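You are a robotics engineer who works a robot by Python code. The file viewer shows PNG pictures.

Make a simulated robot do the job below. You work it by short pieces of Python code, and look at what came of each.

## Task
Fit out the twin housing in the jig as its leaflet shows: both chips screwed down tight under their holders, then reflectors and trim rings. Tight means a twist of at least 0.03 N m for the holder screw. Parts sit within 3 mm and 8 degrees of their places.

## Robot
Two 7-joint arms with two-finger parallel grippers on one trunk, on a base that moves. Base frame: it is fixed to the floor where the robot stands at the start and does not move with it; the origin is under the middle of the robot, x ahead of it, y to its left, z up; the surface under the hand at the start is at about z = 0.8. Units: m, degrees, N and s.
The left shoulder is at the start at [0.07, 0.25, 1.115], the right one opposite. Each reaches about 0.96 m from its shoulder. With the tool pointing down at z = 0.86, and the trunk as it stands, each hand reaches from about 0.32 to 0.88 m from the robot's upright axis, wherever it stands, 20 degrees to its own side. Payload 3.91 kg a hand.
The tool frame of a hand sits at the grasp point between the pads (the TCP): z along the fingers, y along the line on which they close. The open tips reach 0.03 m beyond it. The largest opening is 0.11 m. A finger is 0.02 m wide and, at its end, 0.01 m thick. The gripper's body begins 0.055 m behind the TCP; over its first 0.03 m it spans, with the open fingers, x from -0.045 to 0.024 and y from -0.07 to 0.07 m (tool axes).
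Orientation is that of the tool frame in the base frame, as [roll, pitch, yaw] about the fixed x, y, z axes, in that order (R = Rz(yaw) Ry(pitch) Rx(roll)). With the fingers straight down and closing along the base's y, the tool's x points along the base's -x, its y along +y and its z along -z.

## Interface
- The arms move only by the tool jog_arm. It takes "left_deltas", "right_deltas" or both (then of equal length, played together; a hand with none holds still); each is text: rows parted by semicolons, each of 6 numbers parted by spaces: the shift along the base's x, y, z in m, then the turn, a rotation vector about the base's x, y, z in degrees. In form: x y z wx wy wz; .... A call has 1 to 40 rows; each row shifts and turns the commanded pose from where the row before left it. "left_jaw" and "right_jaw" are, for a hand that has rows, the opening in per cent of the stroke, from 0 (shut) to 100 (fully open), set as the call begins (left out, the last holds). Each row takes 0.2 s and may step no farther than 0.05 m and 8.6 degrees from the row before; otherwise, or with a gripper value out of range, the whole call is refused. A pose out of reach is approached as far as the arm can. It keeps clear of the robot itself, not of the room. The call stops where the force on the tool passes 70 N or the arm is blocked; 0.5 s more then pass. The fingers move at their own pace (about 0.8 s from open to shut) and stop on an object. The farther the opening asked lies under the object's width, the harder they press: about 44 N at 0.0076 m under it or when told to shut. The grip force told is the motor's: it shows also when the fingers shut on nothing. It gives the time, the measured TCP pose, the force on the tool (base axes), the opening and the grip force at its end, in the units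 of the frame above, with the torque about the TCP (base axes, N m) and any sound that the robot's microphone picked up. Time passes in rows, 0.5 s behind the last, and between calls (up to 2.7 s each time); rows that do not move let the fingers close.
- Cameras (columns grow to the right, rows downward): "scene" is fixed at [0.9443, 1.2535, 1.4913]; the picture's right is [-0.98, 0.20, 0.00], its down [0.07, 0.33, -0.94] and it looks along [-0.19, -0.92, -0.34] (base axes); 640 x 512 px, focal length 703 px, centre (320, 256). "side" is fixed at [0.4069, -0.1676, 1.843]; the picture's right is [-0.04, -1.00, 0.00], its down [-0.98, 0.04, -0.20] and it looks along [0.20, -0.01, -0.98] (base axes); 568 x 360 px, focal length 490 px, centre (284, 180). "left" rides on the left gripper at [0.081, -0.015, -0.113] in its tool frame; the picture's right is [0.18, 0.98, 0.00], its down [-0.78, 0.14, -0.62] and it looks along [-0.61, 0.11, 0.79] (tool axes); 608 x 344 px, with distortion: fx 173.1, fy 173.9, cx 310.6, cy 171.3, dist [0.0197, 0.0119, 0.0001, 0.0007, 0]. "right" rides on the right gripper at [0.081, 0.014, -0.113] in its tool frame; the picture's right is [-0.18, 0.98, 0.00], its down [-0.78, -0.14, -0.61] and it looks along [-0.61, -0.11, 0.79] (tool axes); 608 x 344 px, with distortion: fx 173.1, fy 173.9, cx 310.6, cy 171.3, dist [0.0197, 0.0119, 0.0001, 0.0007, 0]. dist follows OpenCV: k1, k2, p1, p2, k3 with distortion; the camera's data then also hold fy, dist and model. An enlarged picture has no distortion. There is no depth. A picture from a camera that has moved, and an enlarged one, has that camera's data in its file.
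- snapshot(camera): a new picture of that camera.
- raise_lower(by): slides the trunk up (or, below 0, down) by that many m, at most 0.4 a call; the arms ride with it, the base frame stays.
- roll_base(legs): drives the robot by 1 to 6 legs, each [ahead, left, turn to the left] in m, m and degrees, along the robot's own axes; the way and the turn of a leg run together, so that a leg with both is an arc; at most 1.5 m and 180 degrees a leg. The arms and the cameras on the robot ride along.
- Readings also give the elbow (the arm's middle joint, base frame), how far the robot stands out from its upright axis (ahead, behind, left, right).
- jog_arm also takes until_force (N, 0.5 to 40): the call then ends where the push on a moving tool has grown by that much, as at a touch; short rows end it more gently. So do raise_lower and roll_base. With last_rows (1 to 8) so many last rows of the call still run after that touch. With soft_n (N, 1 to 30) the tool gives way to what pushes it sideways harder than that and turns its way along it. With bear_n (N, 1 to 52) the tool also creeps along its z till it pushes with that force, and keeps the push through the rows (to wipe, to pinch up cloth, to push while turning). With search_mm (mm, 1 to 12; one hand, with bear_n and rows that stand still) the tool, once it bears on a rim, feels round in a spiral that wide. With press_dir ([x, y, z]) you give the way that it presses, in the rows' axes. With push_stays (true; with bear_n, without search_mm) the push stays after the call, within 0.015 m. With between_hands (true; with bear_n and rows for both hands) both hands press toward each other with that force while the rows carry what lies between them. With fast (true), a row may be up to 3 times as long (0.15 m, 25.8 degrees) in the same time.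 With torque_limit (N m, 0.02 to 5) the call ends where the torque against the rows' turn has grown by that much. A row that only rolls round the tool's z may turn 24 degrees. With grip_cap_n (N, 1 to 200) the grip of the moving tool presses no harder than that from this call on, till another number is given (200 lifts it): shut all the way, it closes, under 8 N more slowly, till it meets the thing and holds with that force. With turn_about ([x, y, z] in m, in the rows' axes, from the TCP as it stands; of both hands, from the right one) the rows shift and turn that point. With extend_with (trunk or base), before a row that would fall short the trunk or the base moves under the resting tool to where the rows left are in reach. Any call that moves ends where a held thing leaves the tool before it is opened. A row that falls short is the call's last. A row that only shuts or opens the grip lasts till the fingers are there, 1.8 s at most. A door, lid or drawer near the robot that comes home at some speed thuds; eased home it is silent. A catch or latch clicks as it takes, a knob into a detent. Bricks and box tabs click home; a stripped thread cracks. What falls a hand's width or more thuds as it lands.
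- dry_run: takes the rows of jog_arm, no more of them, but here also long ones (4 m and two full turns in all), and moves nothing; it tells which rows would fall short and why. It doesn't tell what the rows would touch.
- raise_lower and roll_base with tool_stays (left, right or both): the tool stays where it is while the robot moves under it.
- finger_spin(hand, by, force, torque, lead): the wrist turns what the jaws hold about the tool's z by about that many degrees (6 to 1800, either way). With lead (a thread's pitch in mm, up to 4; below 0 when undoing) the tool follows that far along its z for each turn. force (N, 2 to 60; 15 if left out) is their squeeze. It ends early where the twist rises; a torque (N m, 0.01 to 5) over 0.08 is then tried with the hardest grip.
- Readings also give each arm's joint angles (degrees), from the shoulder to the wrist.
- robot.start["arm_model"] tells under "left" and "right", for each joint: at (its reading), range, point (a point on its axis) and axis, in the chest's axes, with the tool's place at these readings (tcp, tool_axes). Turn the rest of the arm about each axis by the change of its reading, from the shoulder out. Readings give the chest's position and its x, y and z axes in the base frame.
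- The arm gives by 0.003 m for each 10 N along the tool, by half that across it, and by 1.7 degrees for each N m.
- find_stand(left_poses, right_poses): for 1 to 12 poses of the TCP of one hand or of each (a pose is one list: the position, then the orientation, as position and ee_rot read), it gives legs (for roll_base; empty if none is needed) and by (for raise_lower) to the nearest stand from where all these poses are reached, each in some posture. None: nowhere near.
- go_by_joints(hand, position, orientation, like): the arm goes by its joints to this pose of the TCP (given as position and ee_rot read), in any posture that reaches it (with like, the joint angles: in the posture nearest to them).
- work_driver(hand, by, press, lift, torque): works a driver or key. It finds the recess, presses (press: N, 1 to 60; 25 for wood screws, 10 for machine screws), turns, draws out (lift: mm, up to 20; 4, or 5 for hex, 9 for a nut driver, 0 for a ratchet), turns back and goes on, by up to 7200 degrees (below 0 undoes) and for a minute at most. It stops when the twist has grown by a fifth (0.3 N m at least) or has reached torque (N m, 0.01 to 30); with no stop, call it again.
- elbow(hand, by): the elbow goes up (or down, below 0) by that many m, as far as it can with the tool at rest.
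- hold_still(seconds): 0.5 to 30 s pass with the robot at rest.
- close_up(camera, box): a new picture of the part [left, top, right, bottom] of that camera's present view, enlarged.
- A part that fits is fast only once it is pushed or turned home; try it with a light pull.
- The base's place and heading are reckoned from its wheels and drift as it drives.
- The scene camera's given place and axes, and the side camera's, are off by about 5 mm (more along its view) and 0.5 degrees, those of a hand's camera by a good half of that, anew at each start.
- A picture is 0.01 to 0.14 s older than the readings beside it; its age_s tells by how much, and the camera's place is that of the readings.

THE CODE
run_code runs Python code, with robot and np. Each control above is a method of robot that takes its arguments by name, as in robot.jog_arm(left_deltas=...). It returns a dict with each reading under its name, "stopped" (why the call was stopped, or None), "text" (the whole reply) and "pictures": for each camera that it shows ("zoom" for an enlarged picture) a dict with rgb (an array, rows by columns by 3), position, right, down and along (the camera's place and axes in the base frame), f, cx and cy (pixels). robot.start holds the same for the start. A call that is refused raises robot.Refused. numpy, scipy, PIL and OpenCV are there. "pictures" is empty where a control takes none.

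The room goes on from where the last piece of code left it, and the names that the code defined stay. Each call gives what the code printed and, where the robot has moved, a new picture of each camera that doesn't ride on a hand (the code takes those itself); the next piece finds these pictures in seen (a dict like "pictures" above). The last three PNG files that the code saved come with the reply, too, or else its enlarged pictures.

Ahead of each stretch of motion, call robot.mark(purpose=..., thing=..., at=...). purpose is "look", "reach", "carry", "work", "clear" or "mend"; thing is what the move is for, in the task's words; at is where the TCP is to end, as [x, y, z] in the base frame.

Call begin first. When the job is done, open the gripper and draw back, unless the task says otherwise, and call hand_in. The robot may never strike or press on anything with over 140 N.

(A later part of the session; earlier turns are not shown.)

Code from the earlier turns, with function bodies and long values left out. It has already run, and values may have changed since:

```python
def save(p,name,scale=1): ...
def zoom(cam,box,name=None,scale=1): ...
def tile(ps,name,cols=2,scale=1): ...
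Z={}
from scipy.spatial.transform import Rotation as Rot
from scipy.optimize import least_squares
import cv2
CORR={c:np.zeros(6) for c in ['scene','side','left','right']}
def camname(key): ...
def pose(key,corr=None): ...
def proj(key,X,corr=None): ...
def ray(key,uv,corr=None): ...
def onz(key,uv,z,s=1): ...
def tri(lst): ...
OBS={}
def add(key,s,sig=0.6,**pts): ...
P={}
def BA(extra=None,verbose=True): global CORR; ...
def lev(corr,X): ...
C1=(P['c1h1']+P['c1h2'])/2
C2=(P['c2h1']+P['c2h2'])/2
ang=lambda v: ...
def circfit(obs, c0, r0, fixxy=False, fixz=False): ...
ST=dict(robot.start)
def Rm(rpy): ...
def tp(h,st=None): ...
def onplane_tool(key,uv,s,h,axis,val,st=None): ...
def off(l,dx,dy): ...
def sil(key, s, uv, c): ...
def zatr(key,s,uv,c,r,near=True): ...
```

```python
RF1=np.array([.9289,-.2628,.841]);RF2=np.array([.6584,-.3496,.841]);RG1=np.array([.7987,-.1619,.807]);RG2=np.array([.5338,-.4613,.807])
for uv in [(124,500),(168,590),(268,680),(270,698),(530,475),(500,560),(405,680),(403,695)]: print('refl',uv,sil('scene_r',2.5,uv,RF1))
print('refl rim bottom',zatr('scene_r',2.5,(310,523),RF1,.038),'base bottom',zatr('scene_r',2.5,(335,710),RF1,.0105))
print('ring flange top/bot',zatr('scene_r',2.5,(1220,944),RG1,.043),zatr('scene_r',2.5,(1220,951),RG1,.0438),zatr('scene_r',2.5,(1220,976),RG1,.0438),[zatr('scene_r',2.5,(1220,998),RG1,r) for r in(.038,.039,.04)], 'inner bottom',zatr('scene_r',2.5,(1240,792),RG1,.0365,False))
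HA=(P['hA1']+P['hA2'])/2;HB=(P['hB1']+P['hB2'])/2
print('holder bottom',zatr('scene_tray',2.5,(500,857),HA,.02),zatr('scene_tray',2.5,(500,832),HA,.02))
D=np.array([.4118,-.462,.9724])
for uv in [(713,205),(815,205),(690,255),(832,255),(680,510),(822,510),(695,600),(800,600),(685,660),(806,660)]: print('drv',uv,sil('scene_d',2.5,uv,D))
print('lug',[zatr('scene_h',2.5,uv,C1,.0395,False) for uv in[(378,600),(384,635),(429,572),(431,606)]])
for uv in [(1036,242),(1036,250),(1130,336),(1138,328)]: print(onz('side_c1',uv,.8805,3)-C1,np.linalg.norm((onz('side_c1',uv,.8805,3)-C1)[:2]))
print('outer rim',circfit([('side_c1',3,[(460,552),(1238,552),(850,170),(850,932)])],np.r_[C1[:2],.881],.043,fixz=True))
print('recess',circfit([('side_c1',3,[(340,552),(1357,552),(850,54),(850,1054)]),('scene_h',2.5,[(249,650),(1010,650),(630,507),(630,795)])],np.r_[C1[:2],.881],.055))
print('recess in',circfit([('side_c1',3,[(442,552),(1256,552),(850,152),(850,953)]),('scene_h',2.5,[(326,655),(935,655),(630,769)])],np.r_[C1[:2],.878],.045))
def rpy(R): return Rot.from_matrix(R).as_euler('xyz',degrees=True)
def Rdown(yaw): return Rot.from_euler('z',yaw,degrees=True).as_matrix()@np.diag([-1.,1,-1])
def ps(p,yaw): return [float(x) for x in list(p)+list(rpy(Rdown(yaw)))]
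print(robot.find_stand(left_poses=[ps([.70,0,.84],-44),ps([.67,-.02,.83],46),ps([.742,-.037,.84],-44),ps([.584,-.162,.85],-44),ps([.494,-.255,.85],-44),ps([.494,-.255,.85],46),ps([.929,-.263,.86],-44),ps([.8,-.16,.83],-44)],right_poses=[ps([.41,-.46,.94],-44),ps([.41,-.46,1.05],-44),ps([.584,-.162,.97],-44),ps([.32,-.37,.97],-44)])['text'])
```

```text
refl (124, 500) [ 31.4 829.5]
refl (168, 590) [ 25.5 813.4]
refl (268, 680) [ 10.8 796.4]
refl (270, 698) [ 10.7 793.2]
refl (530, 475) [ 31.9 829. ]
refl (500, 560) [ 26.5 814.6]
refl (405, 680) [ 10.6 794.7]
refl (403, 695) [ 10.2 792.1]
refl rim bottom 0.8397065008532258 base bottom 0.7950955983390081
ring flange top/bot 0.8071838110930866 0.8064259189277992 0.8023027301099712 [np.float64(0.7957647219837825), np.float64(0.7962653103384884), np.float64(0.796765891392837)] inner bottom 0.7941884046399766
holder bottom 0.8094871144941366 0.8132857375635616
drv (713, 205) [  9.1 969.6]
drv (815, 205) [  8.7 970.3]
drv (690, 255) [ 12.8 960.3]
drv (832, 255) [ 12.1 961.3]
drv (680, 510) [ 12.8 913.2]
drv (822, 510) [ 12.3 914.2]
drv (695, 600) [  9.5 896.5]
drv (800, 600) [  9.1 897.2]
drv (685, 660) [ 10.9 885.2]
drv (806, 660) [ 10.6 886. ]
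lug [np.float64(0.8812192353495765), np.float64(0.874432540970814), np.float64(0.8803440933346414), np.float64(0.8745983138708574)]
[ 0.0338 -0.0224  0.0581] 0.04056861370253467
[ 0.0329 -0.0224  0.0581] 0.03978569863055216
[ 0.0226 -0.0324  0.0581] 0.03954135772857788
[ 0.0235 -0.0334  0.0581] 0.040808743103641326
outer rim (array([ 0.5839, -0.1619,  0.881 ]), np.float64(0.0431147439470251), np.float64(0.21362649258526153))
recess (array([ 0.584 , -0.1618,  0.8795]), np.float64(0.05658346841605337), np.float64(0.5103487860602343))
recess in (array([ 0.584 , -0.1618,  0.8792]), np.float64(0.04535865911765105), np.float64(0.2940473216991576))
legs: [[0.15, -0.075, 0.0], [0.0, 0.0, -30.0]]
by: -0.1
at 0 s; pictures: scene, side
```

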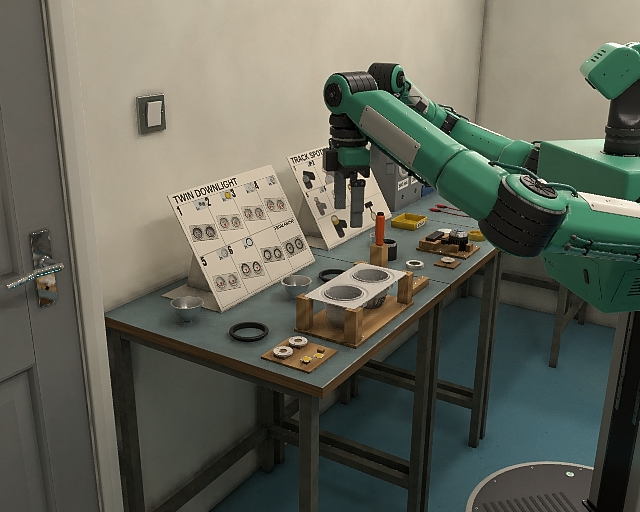

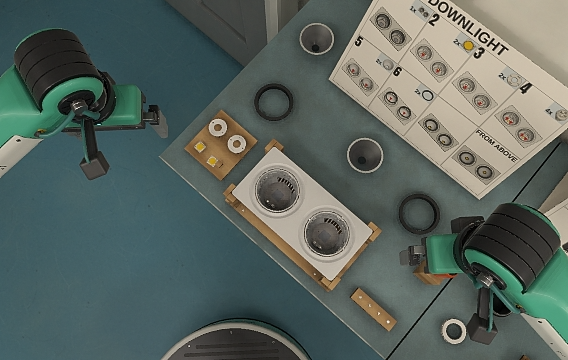

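```python
AM=robot.start['arm_model']
def fk(h,q):
    m=AM[h]; T=np.eye(4); pts=[]
    for i in range(7):
        a=np.array(m['axis'][i]);a/=np.linalg.norm(a); p=np.array(m['point'][i])
        pts.append(T[:3,:3]@p+T[:3,3])
        R=Rot.from_rotvec(a*np.radians(q[i]-m['at'][i])).as_matrix(); M=np.eye(4);M[:3,:3]=R;M[:3,3]=p-R@p; T=T@M
    return T[:3,:3]@np.array(m['tcp'])+T[:3,3], T[:3,:3]@np.array(m['tool_axes']).T, pts
def ik(h,p,R,q0):
    lo,hi=np.array(AM[h]['range']).T
    def f(q):
        pp,RR,_=fk(h,q); return np.r_[(pp-p)*1000,np.degrees(Rot.from_matrix(R.T@RR).as_rotvec())*3,(q-q0)*0.01]
    o=least_squares(f,np.clip(q0,lo+2.1,hi-2.1),bounds=(lo+2,hi-2)); return o.x,np.linalg.norm(o.fun[:6])
U=np.array([np.cos(np.radians(46.1)),np.sin(np.radians(46.1)),0]);V=np.array([U[1],-U[0],0])
def test(bu,bv,hd,dz):
    b=bu*U+bv*V; Rb=Rot.from_euler('z',hd,degrees=True).as_matrix(); ch=b+Rb@np.array([.009,-.003,1.1155+dz])
    for h,l in (('left',[([.70,0,.84],42),([.67,-.02,.83],51),([.742,-.037,.84],-49),([.584,-.162,.85],46),([.494,-.255,.93],46),([.494,-.255,.85],-44),([.929,-.263,.865],-44),([.929,-.263,.865],46),([.8,-.16,.83],-44)]),('right',[([.41,-.46,.94],-44),([.41,-.46,1.05],-44),([.595,-.151,.97],-44),([.595,-.151,1.05],-44),([.32,-.37,.97],-44),([.658,-.35,.86],-44)])):
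        q=np.array(AM[h]['at'])
        for p,y in l:
            q,e=ik(h,Rb.T@(np.array(p)-ch),Rb.T@Rdown(y),q); print(h,p,y,q.round(0),round(e,1))
test(.2,.05,-44,0)
print(np.array([[p@U,p@V] for p in (C1,C2,RF1,RF2,RG1,RG2,D,P['k1'],P['tc'])]))
Z['side_lf']=zoom('side',[325,0,568,205])
print('leaflet corners',onz('side_lf',(148,140),.8),onz('side_lf',(414,349),.8))
print(tri([('side_lf',(148,140)),('scene_r',np.array((824,553))/2.5)]))
Z['scene_0']=robot.start['pictures']['scene'];Z['left_0']=robot.start['pictures']['left']
x=tri([('scene_0',(167,196)),('left_0',(47,233))]);print('top corner',x,x@U,x@V)
```

```text
left [0.7, 0, 0.84] 42 [  71.   64.  -83.  125. -102.   86.  -33.] 0.0
left [0.67, -0.02, 0.83] 51 [  70.   59.  -84.  126. -105.   87.  -18.] 0.0
left [0.742, -0.037, 0.84] -49 [  76.   60.  -86.  116. -100.   85. -129.] 0.0
left [0.584, -0.162, 0.85] 46 [  71.   33.  -80.  116. -105.   96.   -9.] 0.0
left [0.494, -0.255, 0.93] 46 [ 78.  13. -77. 105. -98. 103.  -0.] 0.0
left [0.494, -0.255, 0.85] -44 [  77.   15.  -88.  104. -102.   92.  -91.] 0.0
left [0.929, -0.263, 0.865] -44 [  83.   22.  -84.   44.  -97.   88. -158.] 0.0
left [0.929, -0.263, 0.865] 46 [  82.   21.  -81.   44. -100.   89.  -68.] 0.0
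left [0.8, -0.16, 0.83] -44 [  78.   42.  -86.   91.  -99.   86. -132.] 0.0
right [0.41, -0.46, 0.94] -44 [  91.   50.  -90.  107.  -89.   91. -123.] 0.0
right [0.41, -0.46, 1.05] -44 [ 100.   49.  -85.  104.  -80.  101. -123.] 0.0
right [0.595, -0.151, 0.97] -44 [ 95.   5. -89.  96. -85.  91. -88.] 0.0
right [0.595, -0.151, 1.05] -44 [100.   4. -83.  94. -79.  97. -89.] 0.0
right [0.32, -0.37, 0.97] -44 [  93.   59.  -86.  130.  -84.   94. -109.] 0.0
right [0.658, -0.35, 0.86] -44 [  85.   11.  -93.   71.  -93.   85. -119.] 0.0
[[ 0.2884  0.533 ]
 [ 0.1587  0.5328]
 [ 0.4547  0.8515]
 [ 0.2046  0.7168]
 [ 0.4372  0.6878]
 [ 0.0377  0.7045]
 [-0.0474  0.6171]
 [ 0.4878  0.5029]
 [ 0.5455  0.4282]]
leaflet corners [ 0.8484 -0.2883  0.8   ] [ 0.5617 -0.5972  0.8   ]
[ 0.8491 -0.2884  0.7995]
top corner [ 0.9597 -0.3961  1.0583] 0.3800408035403594 0.9661919939288796
at 0 s; pictures: 048_zoom.png
```

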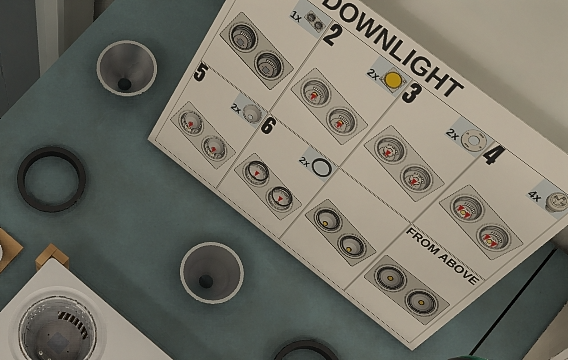

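```python
tgt=0.2*U+0.04*V; d=tgt[:2]-np.array([-0.0054,0.0007]); th=np.radians(-43.8)
M=np.array([[np.sin(th)/th,-(1-np.cos(th))/th],[(1-np.cos(th))/th,np.sin(th)/th]])
leg=np.linalg.solve(M,d); print(tgt,leg)
endp=tgt+Rot.from_euler('z',-43.9,degrees=True).apply([.641,.062,1.157])
robot.mark(purpose='reach',thing='chips (stand square to the bench)',at=[float(x) for x in endp])
r=robot.roll_base(legs=[[float(leg[0]),float(leg[1]),-43.8]]); ST=r; print(r['text'])
```

```text
[0.1675 0.1164 0.    ] [0.1202 0.1761]
time_s: 2.5
left_position: [0.6747, -0.2796, 1.1571]
left_ee_rot: [179.8, -0.2, 136.5]
left_force: [0.1, 0.3, -0.3]
left_moment: [-0.01, 0.0, 0.02]
left_grip_width: 0.11
left_grasp_force: 0.2
left_joint angles: [102.6, 17.2, -73.3, 74.6, -83.3, 112.7, -119.6]
left_elbow: [0.7359, 0.0586, 1.205]
right_position: [0.2035, -0.4796, 1.1362]
right_ee_rot: [179.9, 0.0, 136.6]
right_force: [0.7, -1.0, 0.9]
right_moment: [-0.03, 0.0, -0.01]
right_grip_width: 0.1101
right_grasp_force: 0.1
right_joint angles: [111.8, 74.9, -79.4, 115.7, -69.8, 115.3, -134.2]
right_elbow: [-0.1302, -0.4712, 1.1633]
trunk travel left (down, up): [-0.55, 0.39]
robot x, y, heading: [0.1696, 0.1126, -43.4]
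stands out: [0.691, 0.29, 0.43, 0.709]
chest position: [0.1726, 0.1099, 1.1154]
chest axes: [[0.7252, -0.6886, -0.0033], [0.6886, 0.7252, 0.0018], [0.0011, -0.0036, 1.0]]
at 3 s; pictures: scene, side
```

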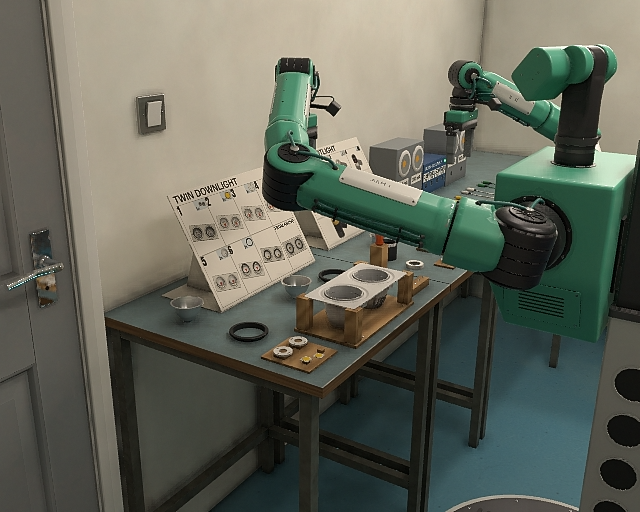

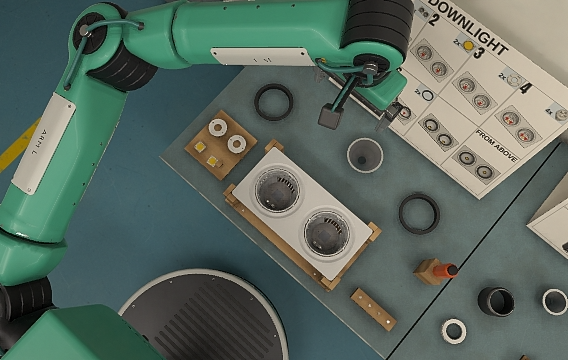

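```python
OLD=set(Z)
CORR['E']=np.zeros(6); EC=np.array([.55,-.2,.82])
def pose(key,corr=None):
    corr=corr or CORR
    p=Z[key]; c=corr[camname(key)]
    if '_R' not in p:
        R=np.array([p['right'],p['down'],p['along']],float).T
        U_,_,V_=np.linalg.svd(R); p['_R']=U_@V_
    R=p['_R']; t=np.array(p['position'])+R@c[:3]; R=R@Rot.from_rotvec(c[3:]).as_matrix()
    if key in OLD or camname(key) in('scene','side'):
        E=corr['E']; Re=Rot.from_rotvec(E[3:]).as_matrix(); t=EC+Re@(t-EC)+E[:3]; R=Re@R
    return t,R
def look(cam,X,name,half=None,mag=6):
    """enlarged picture centred on 3D point X"""
    key=cam+'_tmp'; Z[key]=robot.snapshot(camera=cam)['pictures'][cam]
    u,v=proj(key,np.array(X,float)); H,W=Z[key]['rgb'].shape[:2]; w,h=W/mag,H/mag
    l=np.clip(u-w/2,0,W-w); t=np.clip(v-h/2,0,H-h)
    k=cam+'_'+name; Z[k]=zoom(cam,[round(l),round(t),round(l+w),round(t+h)]); Z[k]['st']={a:ST[a] for a in ST if a.startswith(cam)}; return k
Z['left_1']=robot.snapshot(camera='left')['pictures']['left'];Z['right_1']=robot.snapshot(camera='right')['pictures']['right']
tile([Z['left_1'],Z['right_1']],'a.png',1,2)
k=look('right',C2,'1c',mag=3); save(Z[k],'b.png',2.5)
k=look('side',D,'d',mag=6); save(Z[k],'c.png',3)
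```

```text
at 3 s; pictures: a.png, b.png, c.png
```

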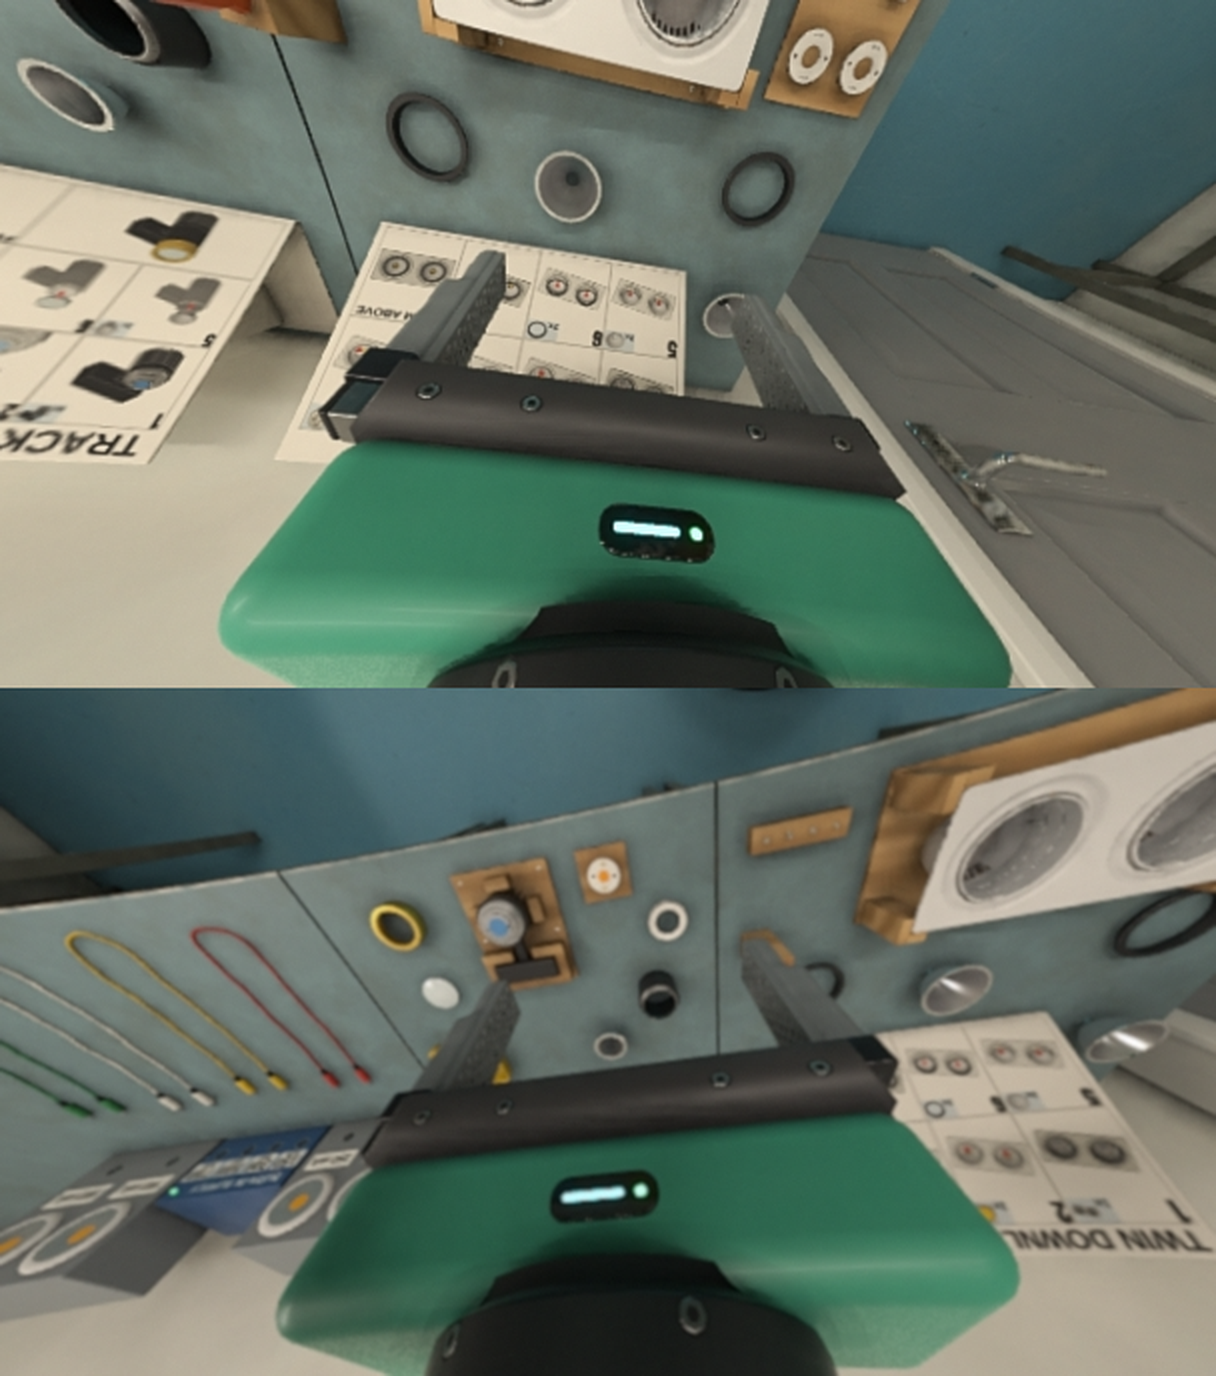

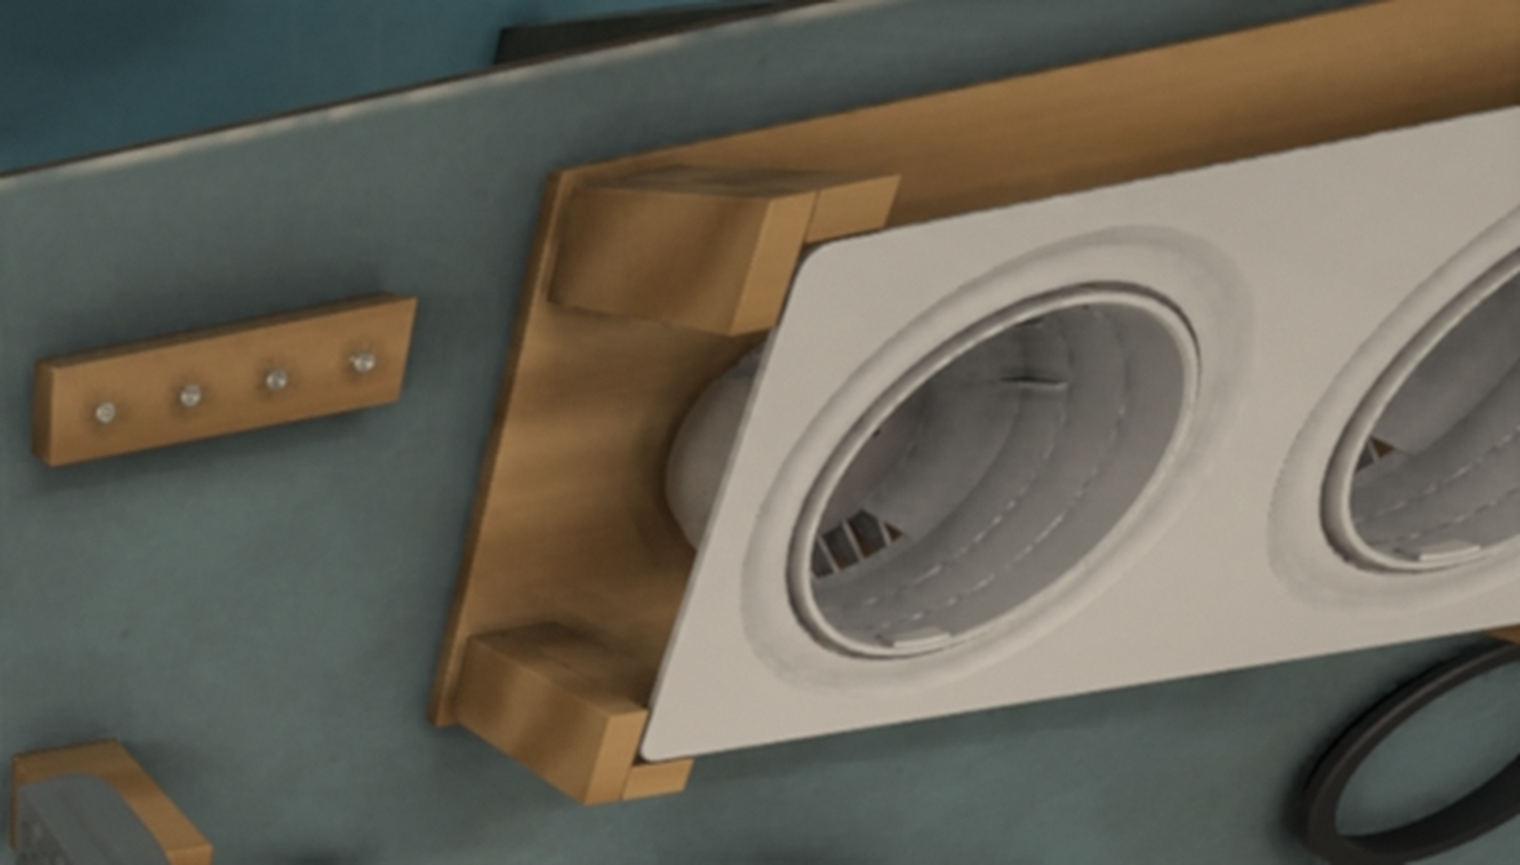

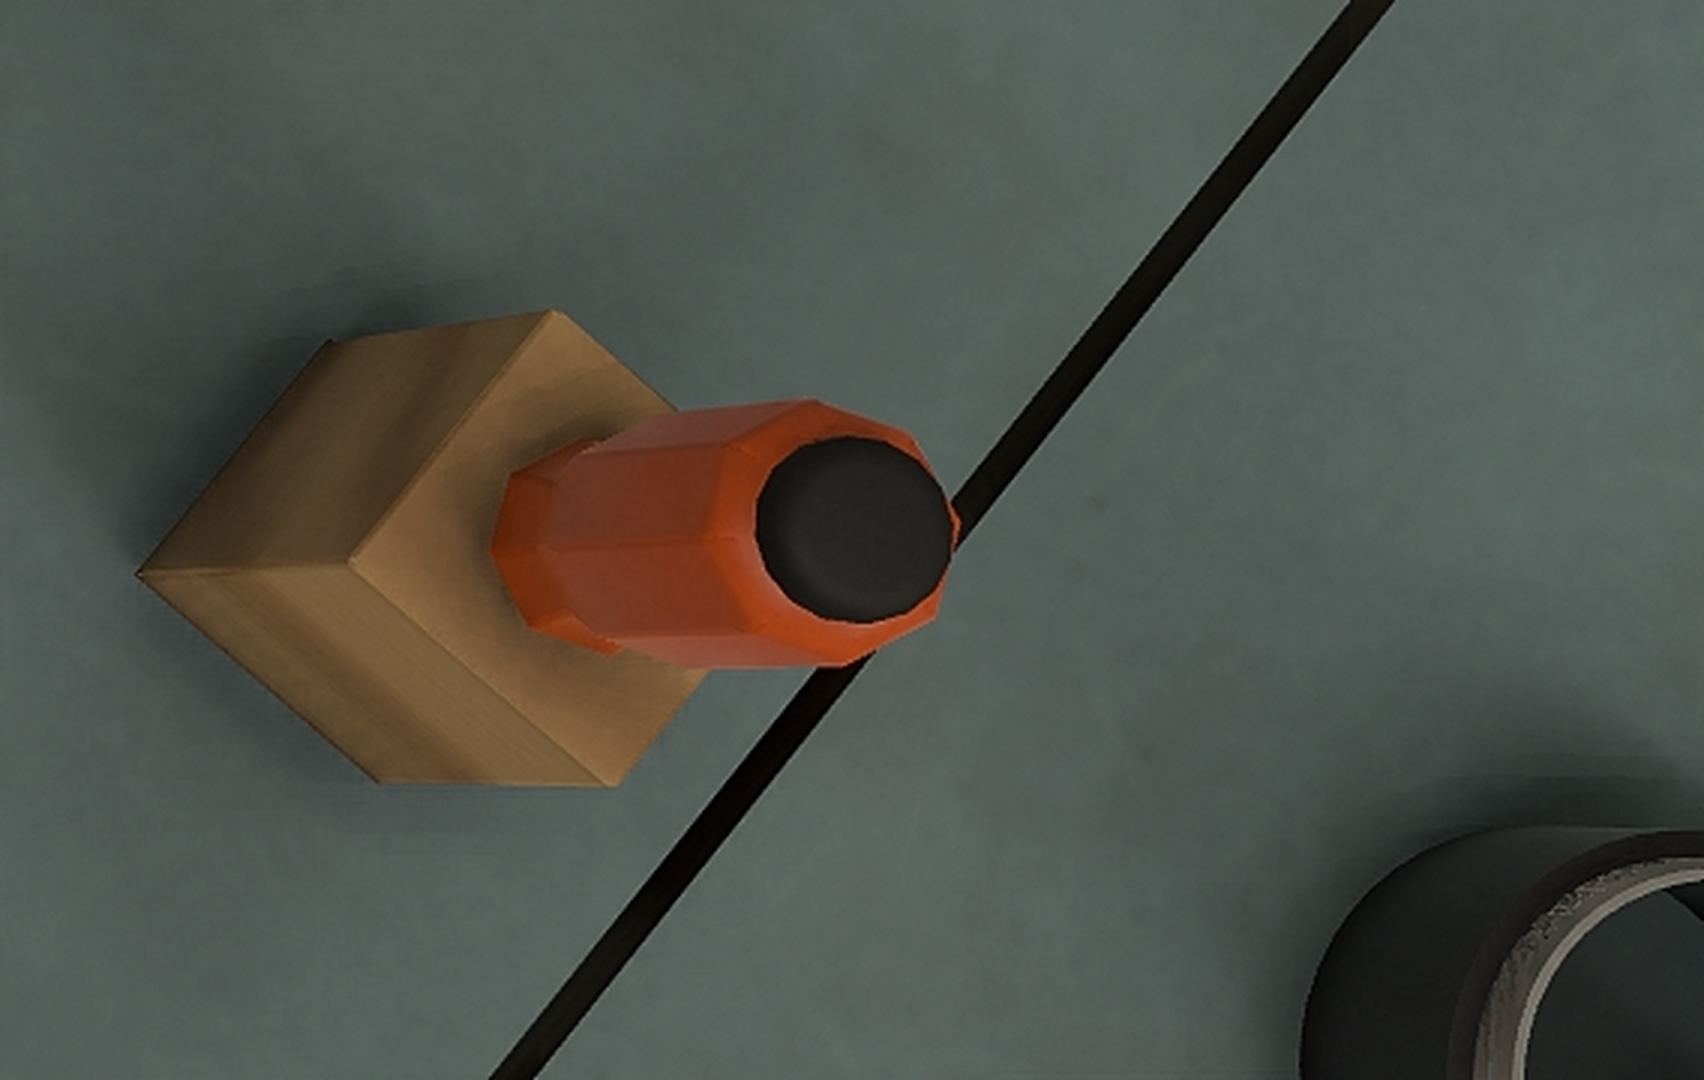

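```python
add('right_1c',2.5,sig=.8,s1=(364,362),s2=(276,380),s3=(190,395),s4=(105,412),q1=(684,793),q3=(610,714),q6=(770,199),db2=(118,741),db3=(14,756),db1=(212,849))
add('side_d',3,sig=.8,db1=(555,309),db2=(349,562),db3=(614,786),dtop=(865,529))
k=look('left',(HA+HB)/2,'1t',mag=5); save(Z[k],'a.png',2.5)
k=look('left',RF2,'1r',mag=2.5); save(Z[k],'b.png',2.5)
```

```text
at 3 s; pictures: a.png, b.png
```

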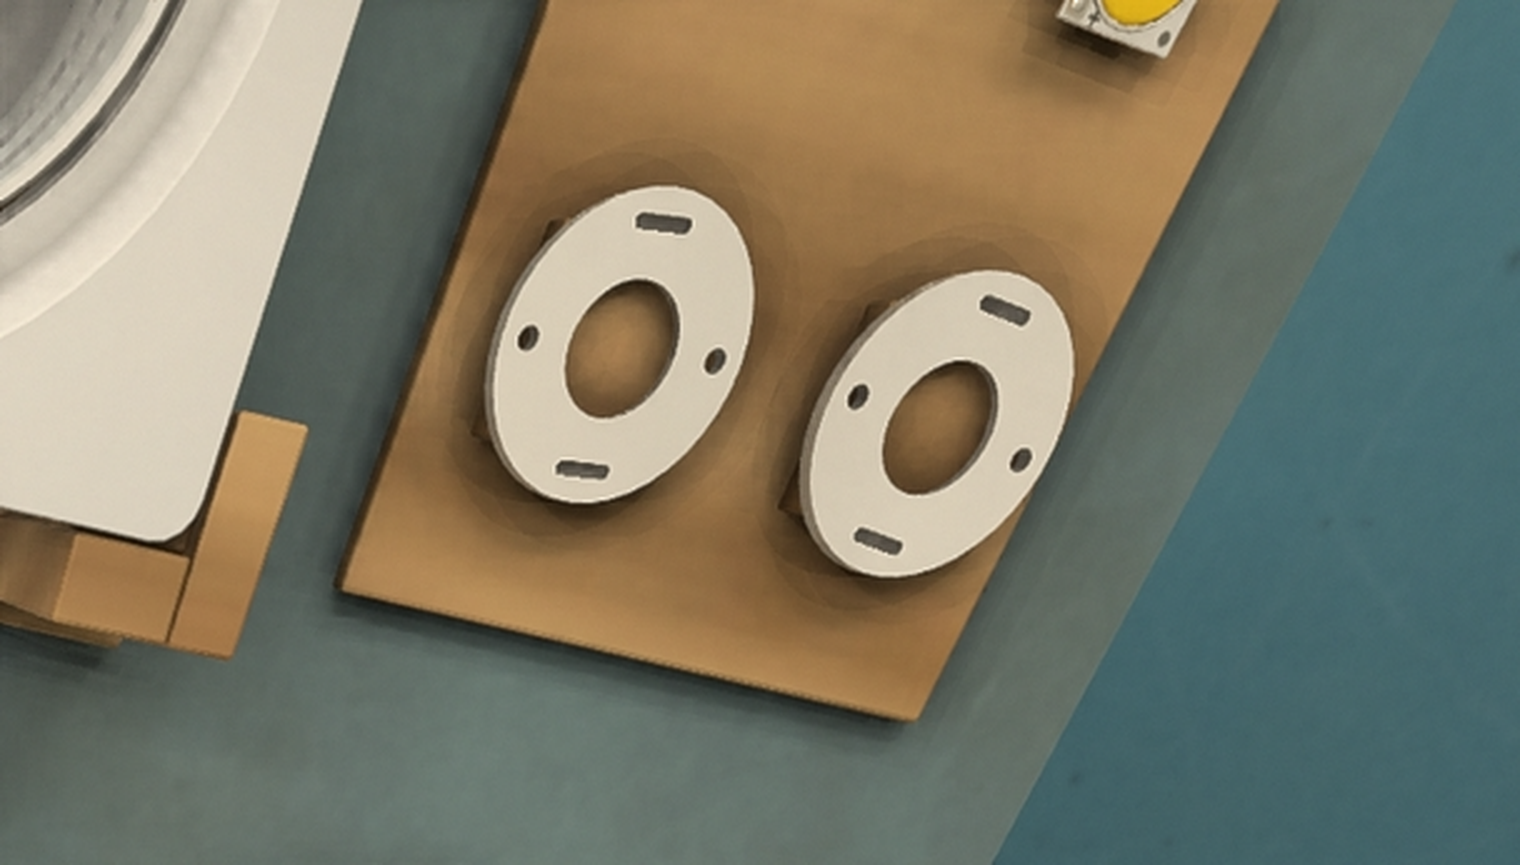

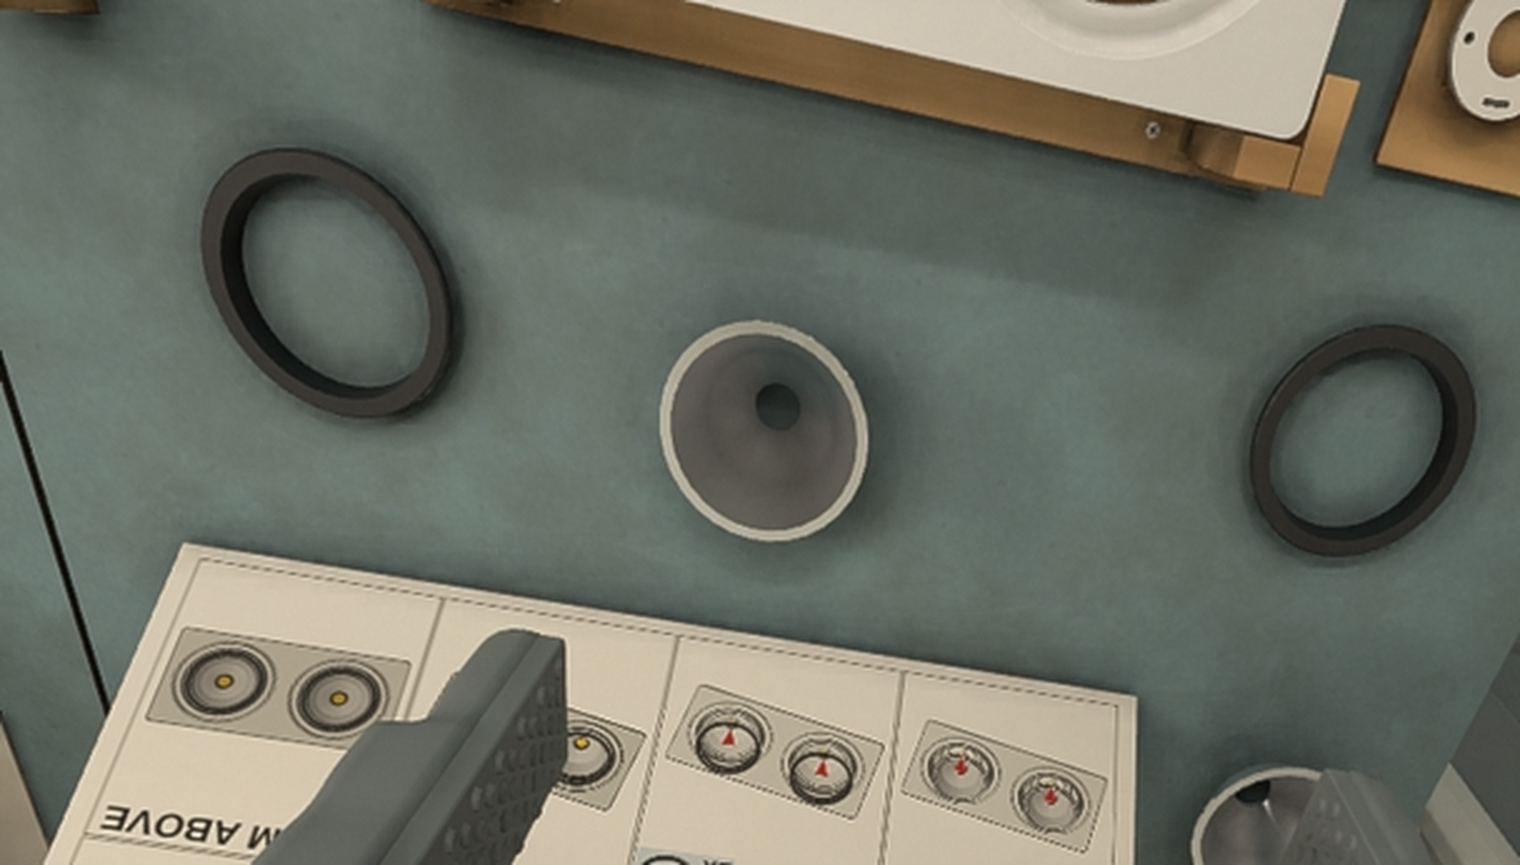

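```python
add('left_1t',2.5,hB2=(528,337),hB1=(715,360),hA2=(858,395),hA1=(1021,459),k1a=(1163,38),tR=(341,591),tT=(917,720))
add('left_1r',2.5,sig=.8,l1=(1137,697),l2=(183,544),l3=(224,682),l4=(339,699),l5=(582,744),tR=(1378,163))
add('scene_r',2.5,sig=.8,l1=(824,553)); add('scene_r2',2.5,sig=.8,l2=(912,315),l3=(666,59),l4=(533,122),l5=(361,235))
add('side_lf',1,sig=.8,l1=(148,140),l2=(414,349)); add('right_d',2.5,sig=.8,l2=(472,806)); add('left_f',2.5,sig=.8,l1=(325,227),hA1=(1189,95),tT=(1136,177))
NOISE={}
def stopid(key): return (camname(key),)+tuple(np.round(Z[key]['position'],4))
def pose(key,corr=None):
    corr=corr or CORR
    p=Z[key]; c=corr[camname(key)]
    if '_R' not in p:
        R=np.array([p['right'],p['down'],p['along']],float).T
        U_,_,V_=np.linalg.svd(R); p['_R']=U_@V_; p['_id']=stopid(key)
    if p['_id'] in corr: c=c+corr[p['_id']]
    R=p['_R']; t=np.array(p['position'])+R@c[:3]; R=R@cv2.Rodrigues(c[3:].copy())[0]
    if key in OLD or camname(key) in('scene','side'):
        E=corr['E']; Re=cv2.Rodrigues(E[3:].copy())[0]; t=EC+Re@(t-EC)+E[:3]; R=Re@R
    return t,R
for k in Z: Z[k].pop('_R',None)
TOBS=[]  # (key,uv,toolpoint fn / name)
def BA(extra=None,verbose=True):
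    cnt={}
    for (k,n) in OBS: cnt.setdefault(n,[]).append(k)
    names=[n for n in cnt if len(set(stopid(k) for k in cnt[n]))>1]
    for (k,n) in OBS:
        if camname(k) in('left','right') and stopid(k) not in CORR: CORR[stopid(k)]=np.zeros(6)
    cams=list(CORR); nc=6*len(cams)
    x0=np.concatenate([CORR[c] for c in cams]+[tri([(k,OBS[(k,n)][0]) for k in cnt[n]]) for n in names])
    bykey={}
    for (k,n),(uv,s) in OBS.items():
        if n in names: bykey.setdefault(k,[]).append((names.index(n),uv,s))
    pk={k:([i for i,_,_ in l],np.array([u for _,u,_ in l]),np.array([s for _,_,s in l])[:,None]) for k,l in bykey.items()}
    pri=np.concatenate([np.array([.003,.003,.006,.005,.005,.005])*(1 if c in('scene','side') else .55) if c in('scene','side','left','right') else np.array([.008,.008,.0005,.0007,.0007,.015]) if c=='E' else np.array([.0002]*3+[.0008]*3) for c in cams])
    def unpack(x): return {c:x[6*i:6*i+6] for i,c in enumerate(cams)}, x[nc:].reshape(-1,3)
    def res(x):
        corr,X=unpack(x); r=[((proj(k,X[i],corr)-u)/s).ravel() for k,(i,u,s) in pk.items()]
        r.append(x[:nc]/pri)
        if extra: r.append(extra(corr,dict(zip(names,X))))
        return np.concatenate(r)
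    s=least_squares(res,x0,x_scale=0.001,loss='soft_l1',f_scale=2,max_nfev=15)
    corr,X=unpack(s.x); CORR.update({c:corr[c].copy() for c in cams}); P.update(dict(zip(names,X)))
    cov=np.linalg.inv(s.jac.T@s.jac); sd=np.sqrt(np.diag(cov)); BA.sd={n:sd[nc+3*i:nc+3*i+3]*1000 for i,n in enumerate(names)}
    if verbose:
        for i,c in enumerate(cams): print(c,(CORR[c][:3]*1000).round(2),np.degrees(CORR[c][3:]).round(3),(sd[6*i:6*i+3]*1000).round(2) if i<5 else '')
        for k,l in bykey.items():
            e=proj(k,X[pk[k][0]])-pk[k][1]; b=[(names[l[j][0]],e[j].round(1)) for j in range(len(l)) if np.abs(e[j]).max()>2*l[j][2]]
            if b: print(k,'rms',np.sqrt((e**2).mean()).round(2),b)
    return s
import time; t0=time.time(); s=BA(lev); print(time.time()-t0)
for n in ['k1','k2','k1a','hA1','c1h1','tL']: print(n,P[n],BA.sd[n])
from scipy.interpolate import PchipInterpolator
def rows_for(h,wps,yaw=None,R=None,v=0.22,w=38,rot_span=(0,1),st=None,nmin=1):
    p0,R0=tp(h,st); pts=np.array([p0]+[np.array(x,float) for x in wps])
    Rt=R if R is not None else (Rdown(yaw) if yaw is not None else R0)
    rv=Rot.from_matrix(Rt@R0.T).as_rotvec(degrees=True)
    s=np.r_[0,np.cumsum(np.linalg.norm(np.diff(pts,axis=0),axis=1)+1e-7)]; L=s[-1]; f=PchipInterpolator(s/L,pts)
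    n=max(nmin,int(np.ceil(1.3*L/(v*.2))))
    while True:
        t=np.linspace(0,1,n+1); e=0.4*t+0.6*(3*t*t-2*t**3); q=f(e)
        a=np.clip((e-rot_span[0])/(rot_span[1]-rot_span[0]),0,1)
        dp=np.diff(q,axis=0); da=np.diff(a)[:,None]*rv
        if np.linalg.norm(dp,axis=1).max()<=min(.049,v*.2*1.05) and np.linalg.norm(da,axis=1).max()<=min(8.4,w*.2*1.05): break
        n+=1
    return np.c_[dp,da]
def txt(rows): return '; '.join(' '.join('%.5f'%x for x in r) for r in rows)
def yawof(h):
    R=tp(h)[1]; return np.degrees(np.arctan2(-R[1,0],-R[0,0]))
def show(h,r=None):
    r=r or ST; print(h,'t',r['time_s'],'p',r[h+'_position'],'rot',r[h+'_ee_rot'],'yaw %.1f'%yawof(h),'F',r[h+'_force'],'M',r[h+'_moment'],'w',r[h+'_grip_width'],r[h+'_grasp_force'],'q',r[h+'_joint angles'],'stopped:',r['stopped'],[ (k,r[k]) for k in r if 'sound' in k or 'heard' in k])
def jog(h,rows,jaw=None,**kw):
    global ST
    a={h+'_deltas':txt(rows)}
    if jaw is not None: a[h+'_jaw']=float(np.clip(jaw/0.11*100,0,100))
    r=robot.jog_arm(**a,**kw); ST=r; show(h); return r
def go(h,wps,yaw=None,jaw=None,R=None,v=.22,w=38,rot_span=(0,1),nmin=1,**kw):
    return jog(h,rows_for(h,wps,yaw,R,v,w,rot_span,nmin=nmin),jaw,**kw)
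def mark(p,t,at): robot.mark(purpose=p,thing=t,at=[float(x) for x in at])
y1=ang(P['k1a']-P['k1b'])+45; print(y1,ang(P['k2a']-P['k2b'])+45)
rows=rows_for('left',[P['k1']+[0,-.04,.17],P['k1']+[0,0,.065]],y1,rot_span=(0,.95)); print(len(rows)); print(robot.dry_run(left_deltas=txt(rows))['text'])
```

```text
scene [2.82 1.37 1.67] [ 0.207  0.482 -0.464] [2.61 2.45 5.  ]
side [1.75 2.61 1.71] [0.007 0.085 0.184] [2.34 2.29 2.79]
left [-3.27  0.34 -0.49] [-0.079 -0.231 -0.096] [1.77 1.33 2.22]
right [-2.04 -0.6  -6.96] [ 0.315 -0.147 -0.14 ] [1.77 1.36 2.43]
E [3.08 2.96 0.23] [-0.012 -0.015  0.25 ] [1.45 1.55 0.46]
('left', np.float64(0.5538), np.float64(0.0484), np.float64(1.269)) [-0.03  0.04 -0.  ] [-0.026 -0.003 -0.053] 
('right', np.float64(0.3503), np.float64(-0.3934), np.float64(1.249)) [ 0.08  0.01 -0.  ] [0.012 0.015 0.008] 
('right', np.float64(0.155), np.float64(-0.4136), np.float64(1.2486)) [-0.11 -0.01 -0.03] [ 0.027 -0.059 -0.024] 
('left', np.float64(0.6057), np.float64(-0.2348), np.float64(1.2688)) [-0.   -0.03 -0.01] [ 0.024 -0.019  0.053] 
right_h rms 0.75 [('q3', array([2.5, 0.7]))]
scene_d rms 4.5 [('db2', array([ 0.3, 13.6])), ('db3', array([-0.3,  9.7]))]
right_d rms 1.09 [('dtop', array([1. , 2.2]))]
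right_1c rms 17.2 [('s2', array([-1. , -2.3])), ('s4', array([-1.1, -1.8])), ('q1', array([-1.9, -1.8])), ('db2', array([28.6, 37.8])), ('db3', array([24.2, 40.1])), ('db1', array([-8.3, 37.2]))]
left_1r rms 6.53 [('l5', array([ -2. , -22.5]))]
scene_r2 rms 1.37 [('l5', array([-3.8, -0.2]))]
3.649338483810425
k1 [0.7008 0.0032 0.8114] [1.9802 2.1188 2.4844]
k2 [ 0.6695 -0.0223  0.8034] [1.9354 2.0728 2.507 ]
k1a [0.7118 0.0027 0.8111] [1.9911 2.1308 2.4765]
hA1 [ 0.7541 -0.0261  0.8137] [2.0424 2.0969 2.4815]
c1h1 [ 0.5954 -0.1503  0.8229] [1.8271 1.8924 2.5131]
tL [0.7012 0.0395 0.8014] [2.0062 2.184  2.5045]
41.94756256065333 51.54336913891606
15
every row is in reach
at 3 s; pictures: scene, side
```

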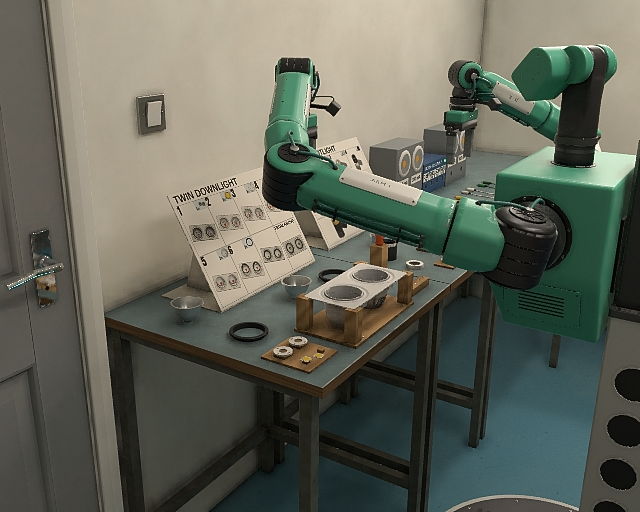

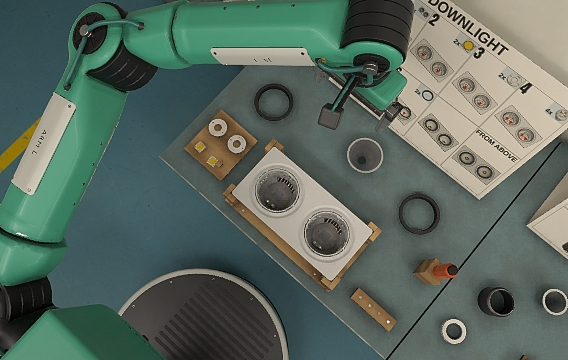

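```python
for k in [('right_1c','db1'),('right_1c','db2'),('right_1c','db3'),('left_1r','l5'),('scene_r2','l5')]: OBS.pop(k)
s=BA(lev)
y2=ang(P['k2a']-P['k2b'])+45
mark('reach','chip',[*P['k2'][:2],.8315])
r=go('left',[P['k2']+[0,-.04,.18],P['k2']+[0,0,.058]],y2,jaw=.030,rot_span=(0,.92))
k=look('left',P['k2']+[0,0,.015],'2a',mag=5); save(Z[k],'a.png',2.5)
k=look('left',(HA+HB)/2,'2b',mag=4); save(Z[k],'b.png',2.5)
k=look('scene',P['k2']+[0,0,.04],'2',mag=6); save(Z[k],'c.png',2.5)
```

```text
scene [1.6  3.99 1.98] [ 0.231  0.493 -0.389] [2.43 2.74 4.78]
side [1.39 1.93 2.7 ] [ 0.058 -0.071  0.172] [2.24 2.15 2.6 ]
left [-0.49  2.01  1.11] [-0.111 -0.153 -0.144] [1.33 1.51 2.12]
right [ 0.04 -0.17 -3.35] [ 0.375  0.019 -0.069] [1.43 1.35 2.22]
E [5.59 0.74 0.36] [-0.025  0.009  0.43 ] [1.21 1.47 0.47]
('left', np.float64(0.5538), np.float64(0.0484), np.float64(1.269)) [-0.09 -0.   -0.02] [ 0.001 -0.051 -0.033] 
('right', np.float64(0.3503), np.float64(-0.3934), np.float64(1.249)) [ 0.1   0.04 -0.05] [0.008 0.056 0.014] 
('right', np.float64(0.155), np.float64(-0.4136), np.float64(1.2486)) [-0.1  -0.04  0.04] [ 0.013 -0.054 -0.02 ] 
('left', np.float64(0.6057), np.float64(-0.2348), np.float64(1.2688)) [0.09 0.03 0.03] [-0.01   0.036  0.02 ] 
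right_h rms 0.58 [('q3', array([2.1, 0.1]))]
right_1c rms 0.56 [('q3', array([-0. ,  1.6]))]
left t 6.9 p [0.6749, -0.0188, 0.8632] rot [-179.8, 0.5, -128.1] yaw 51.9 F [-0.6, -0.1, -0.8] M [0.03, 0.01, 0.01] w 0.0297 0.0 q [93.7, 57.8, -104.8, 125.6, -95.7, 79.7, -16.7] stopped: None []
at 7 s; pictures: scene, side, a.png, b.png, c.png
```

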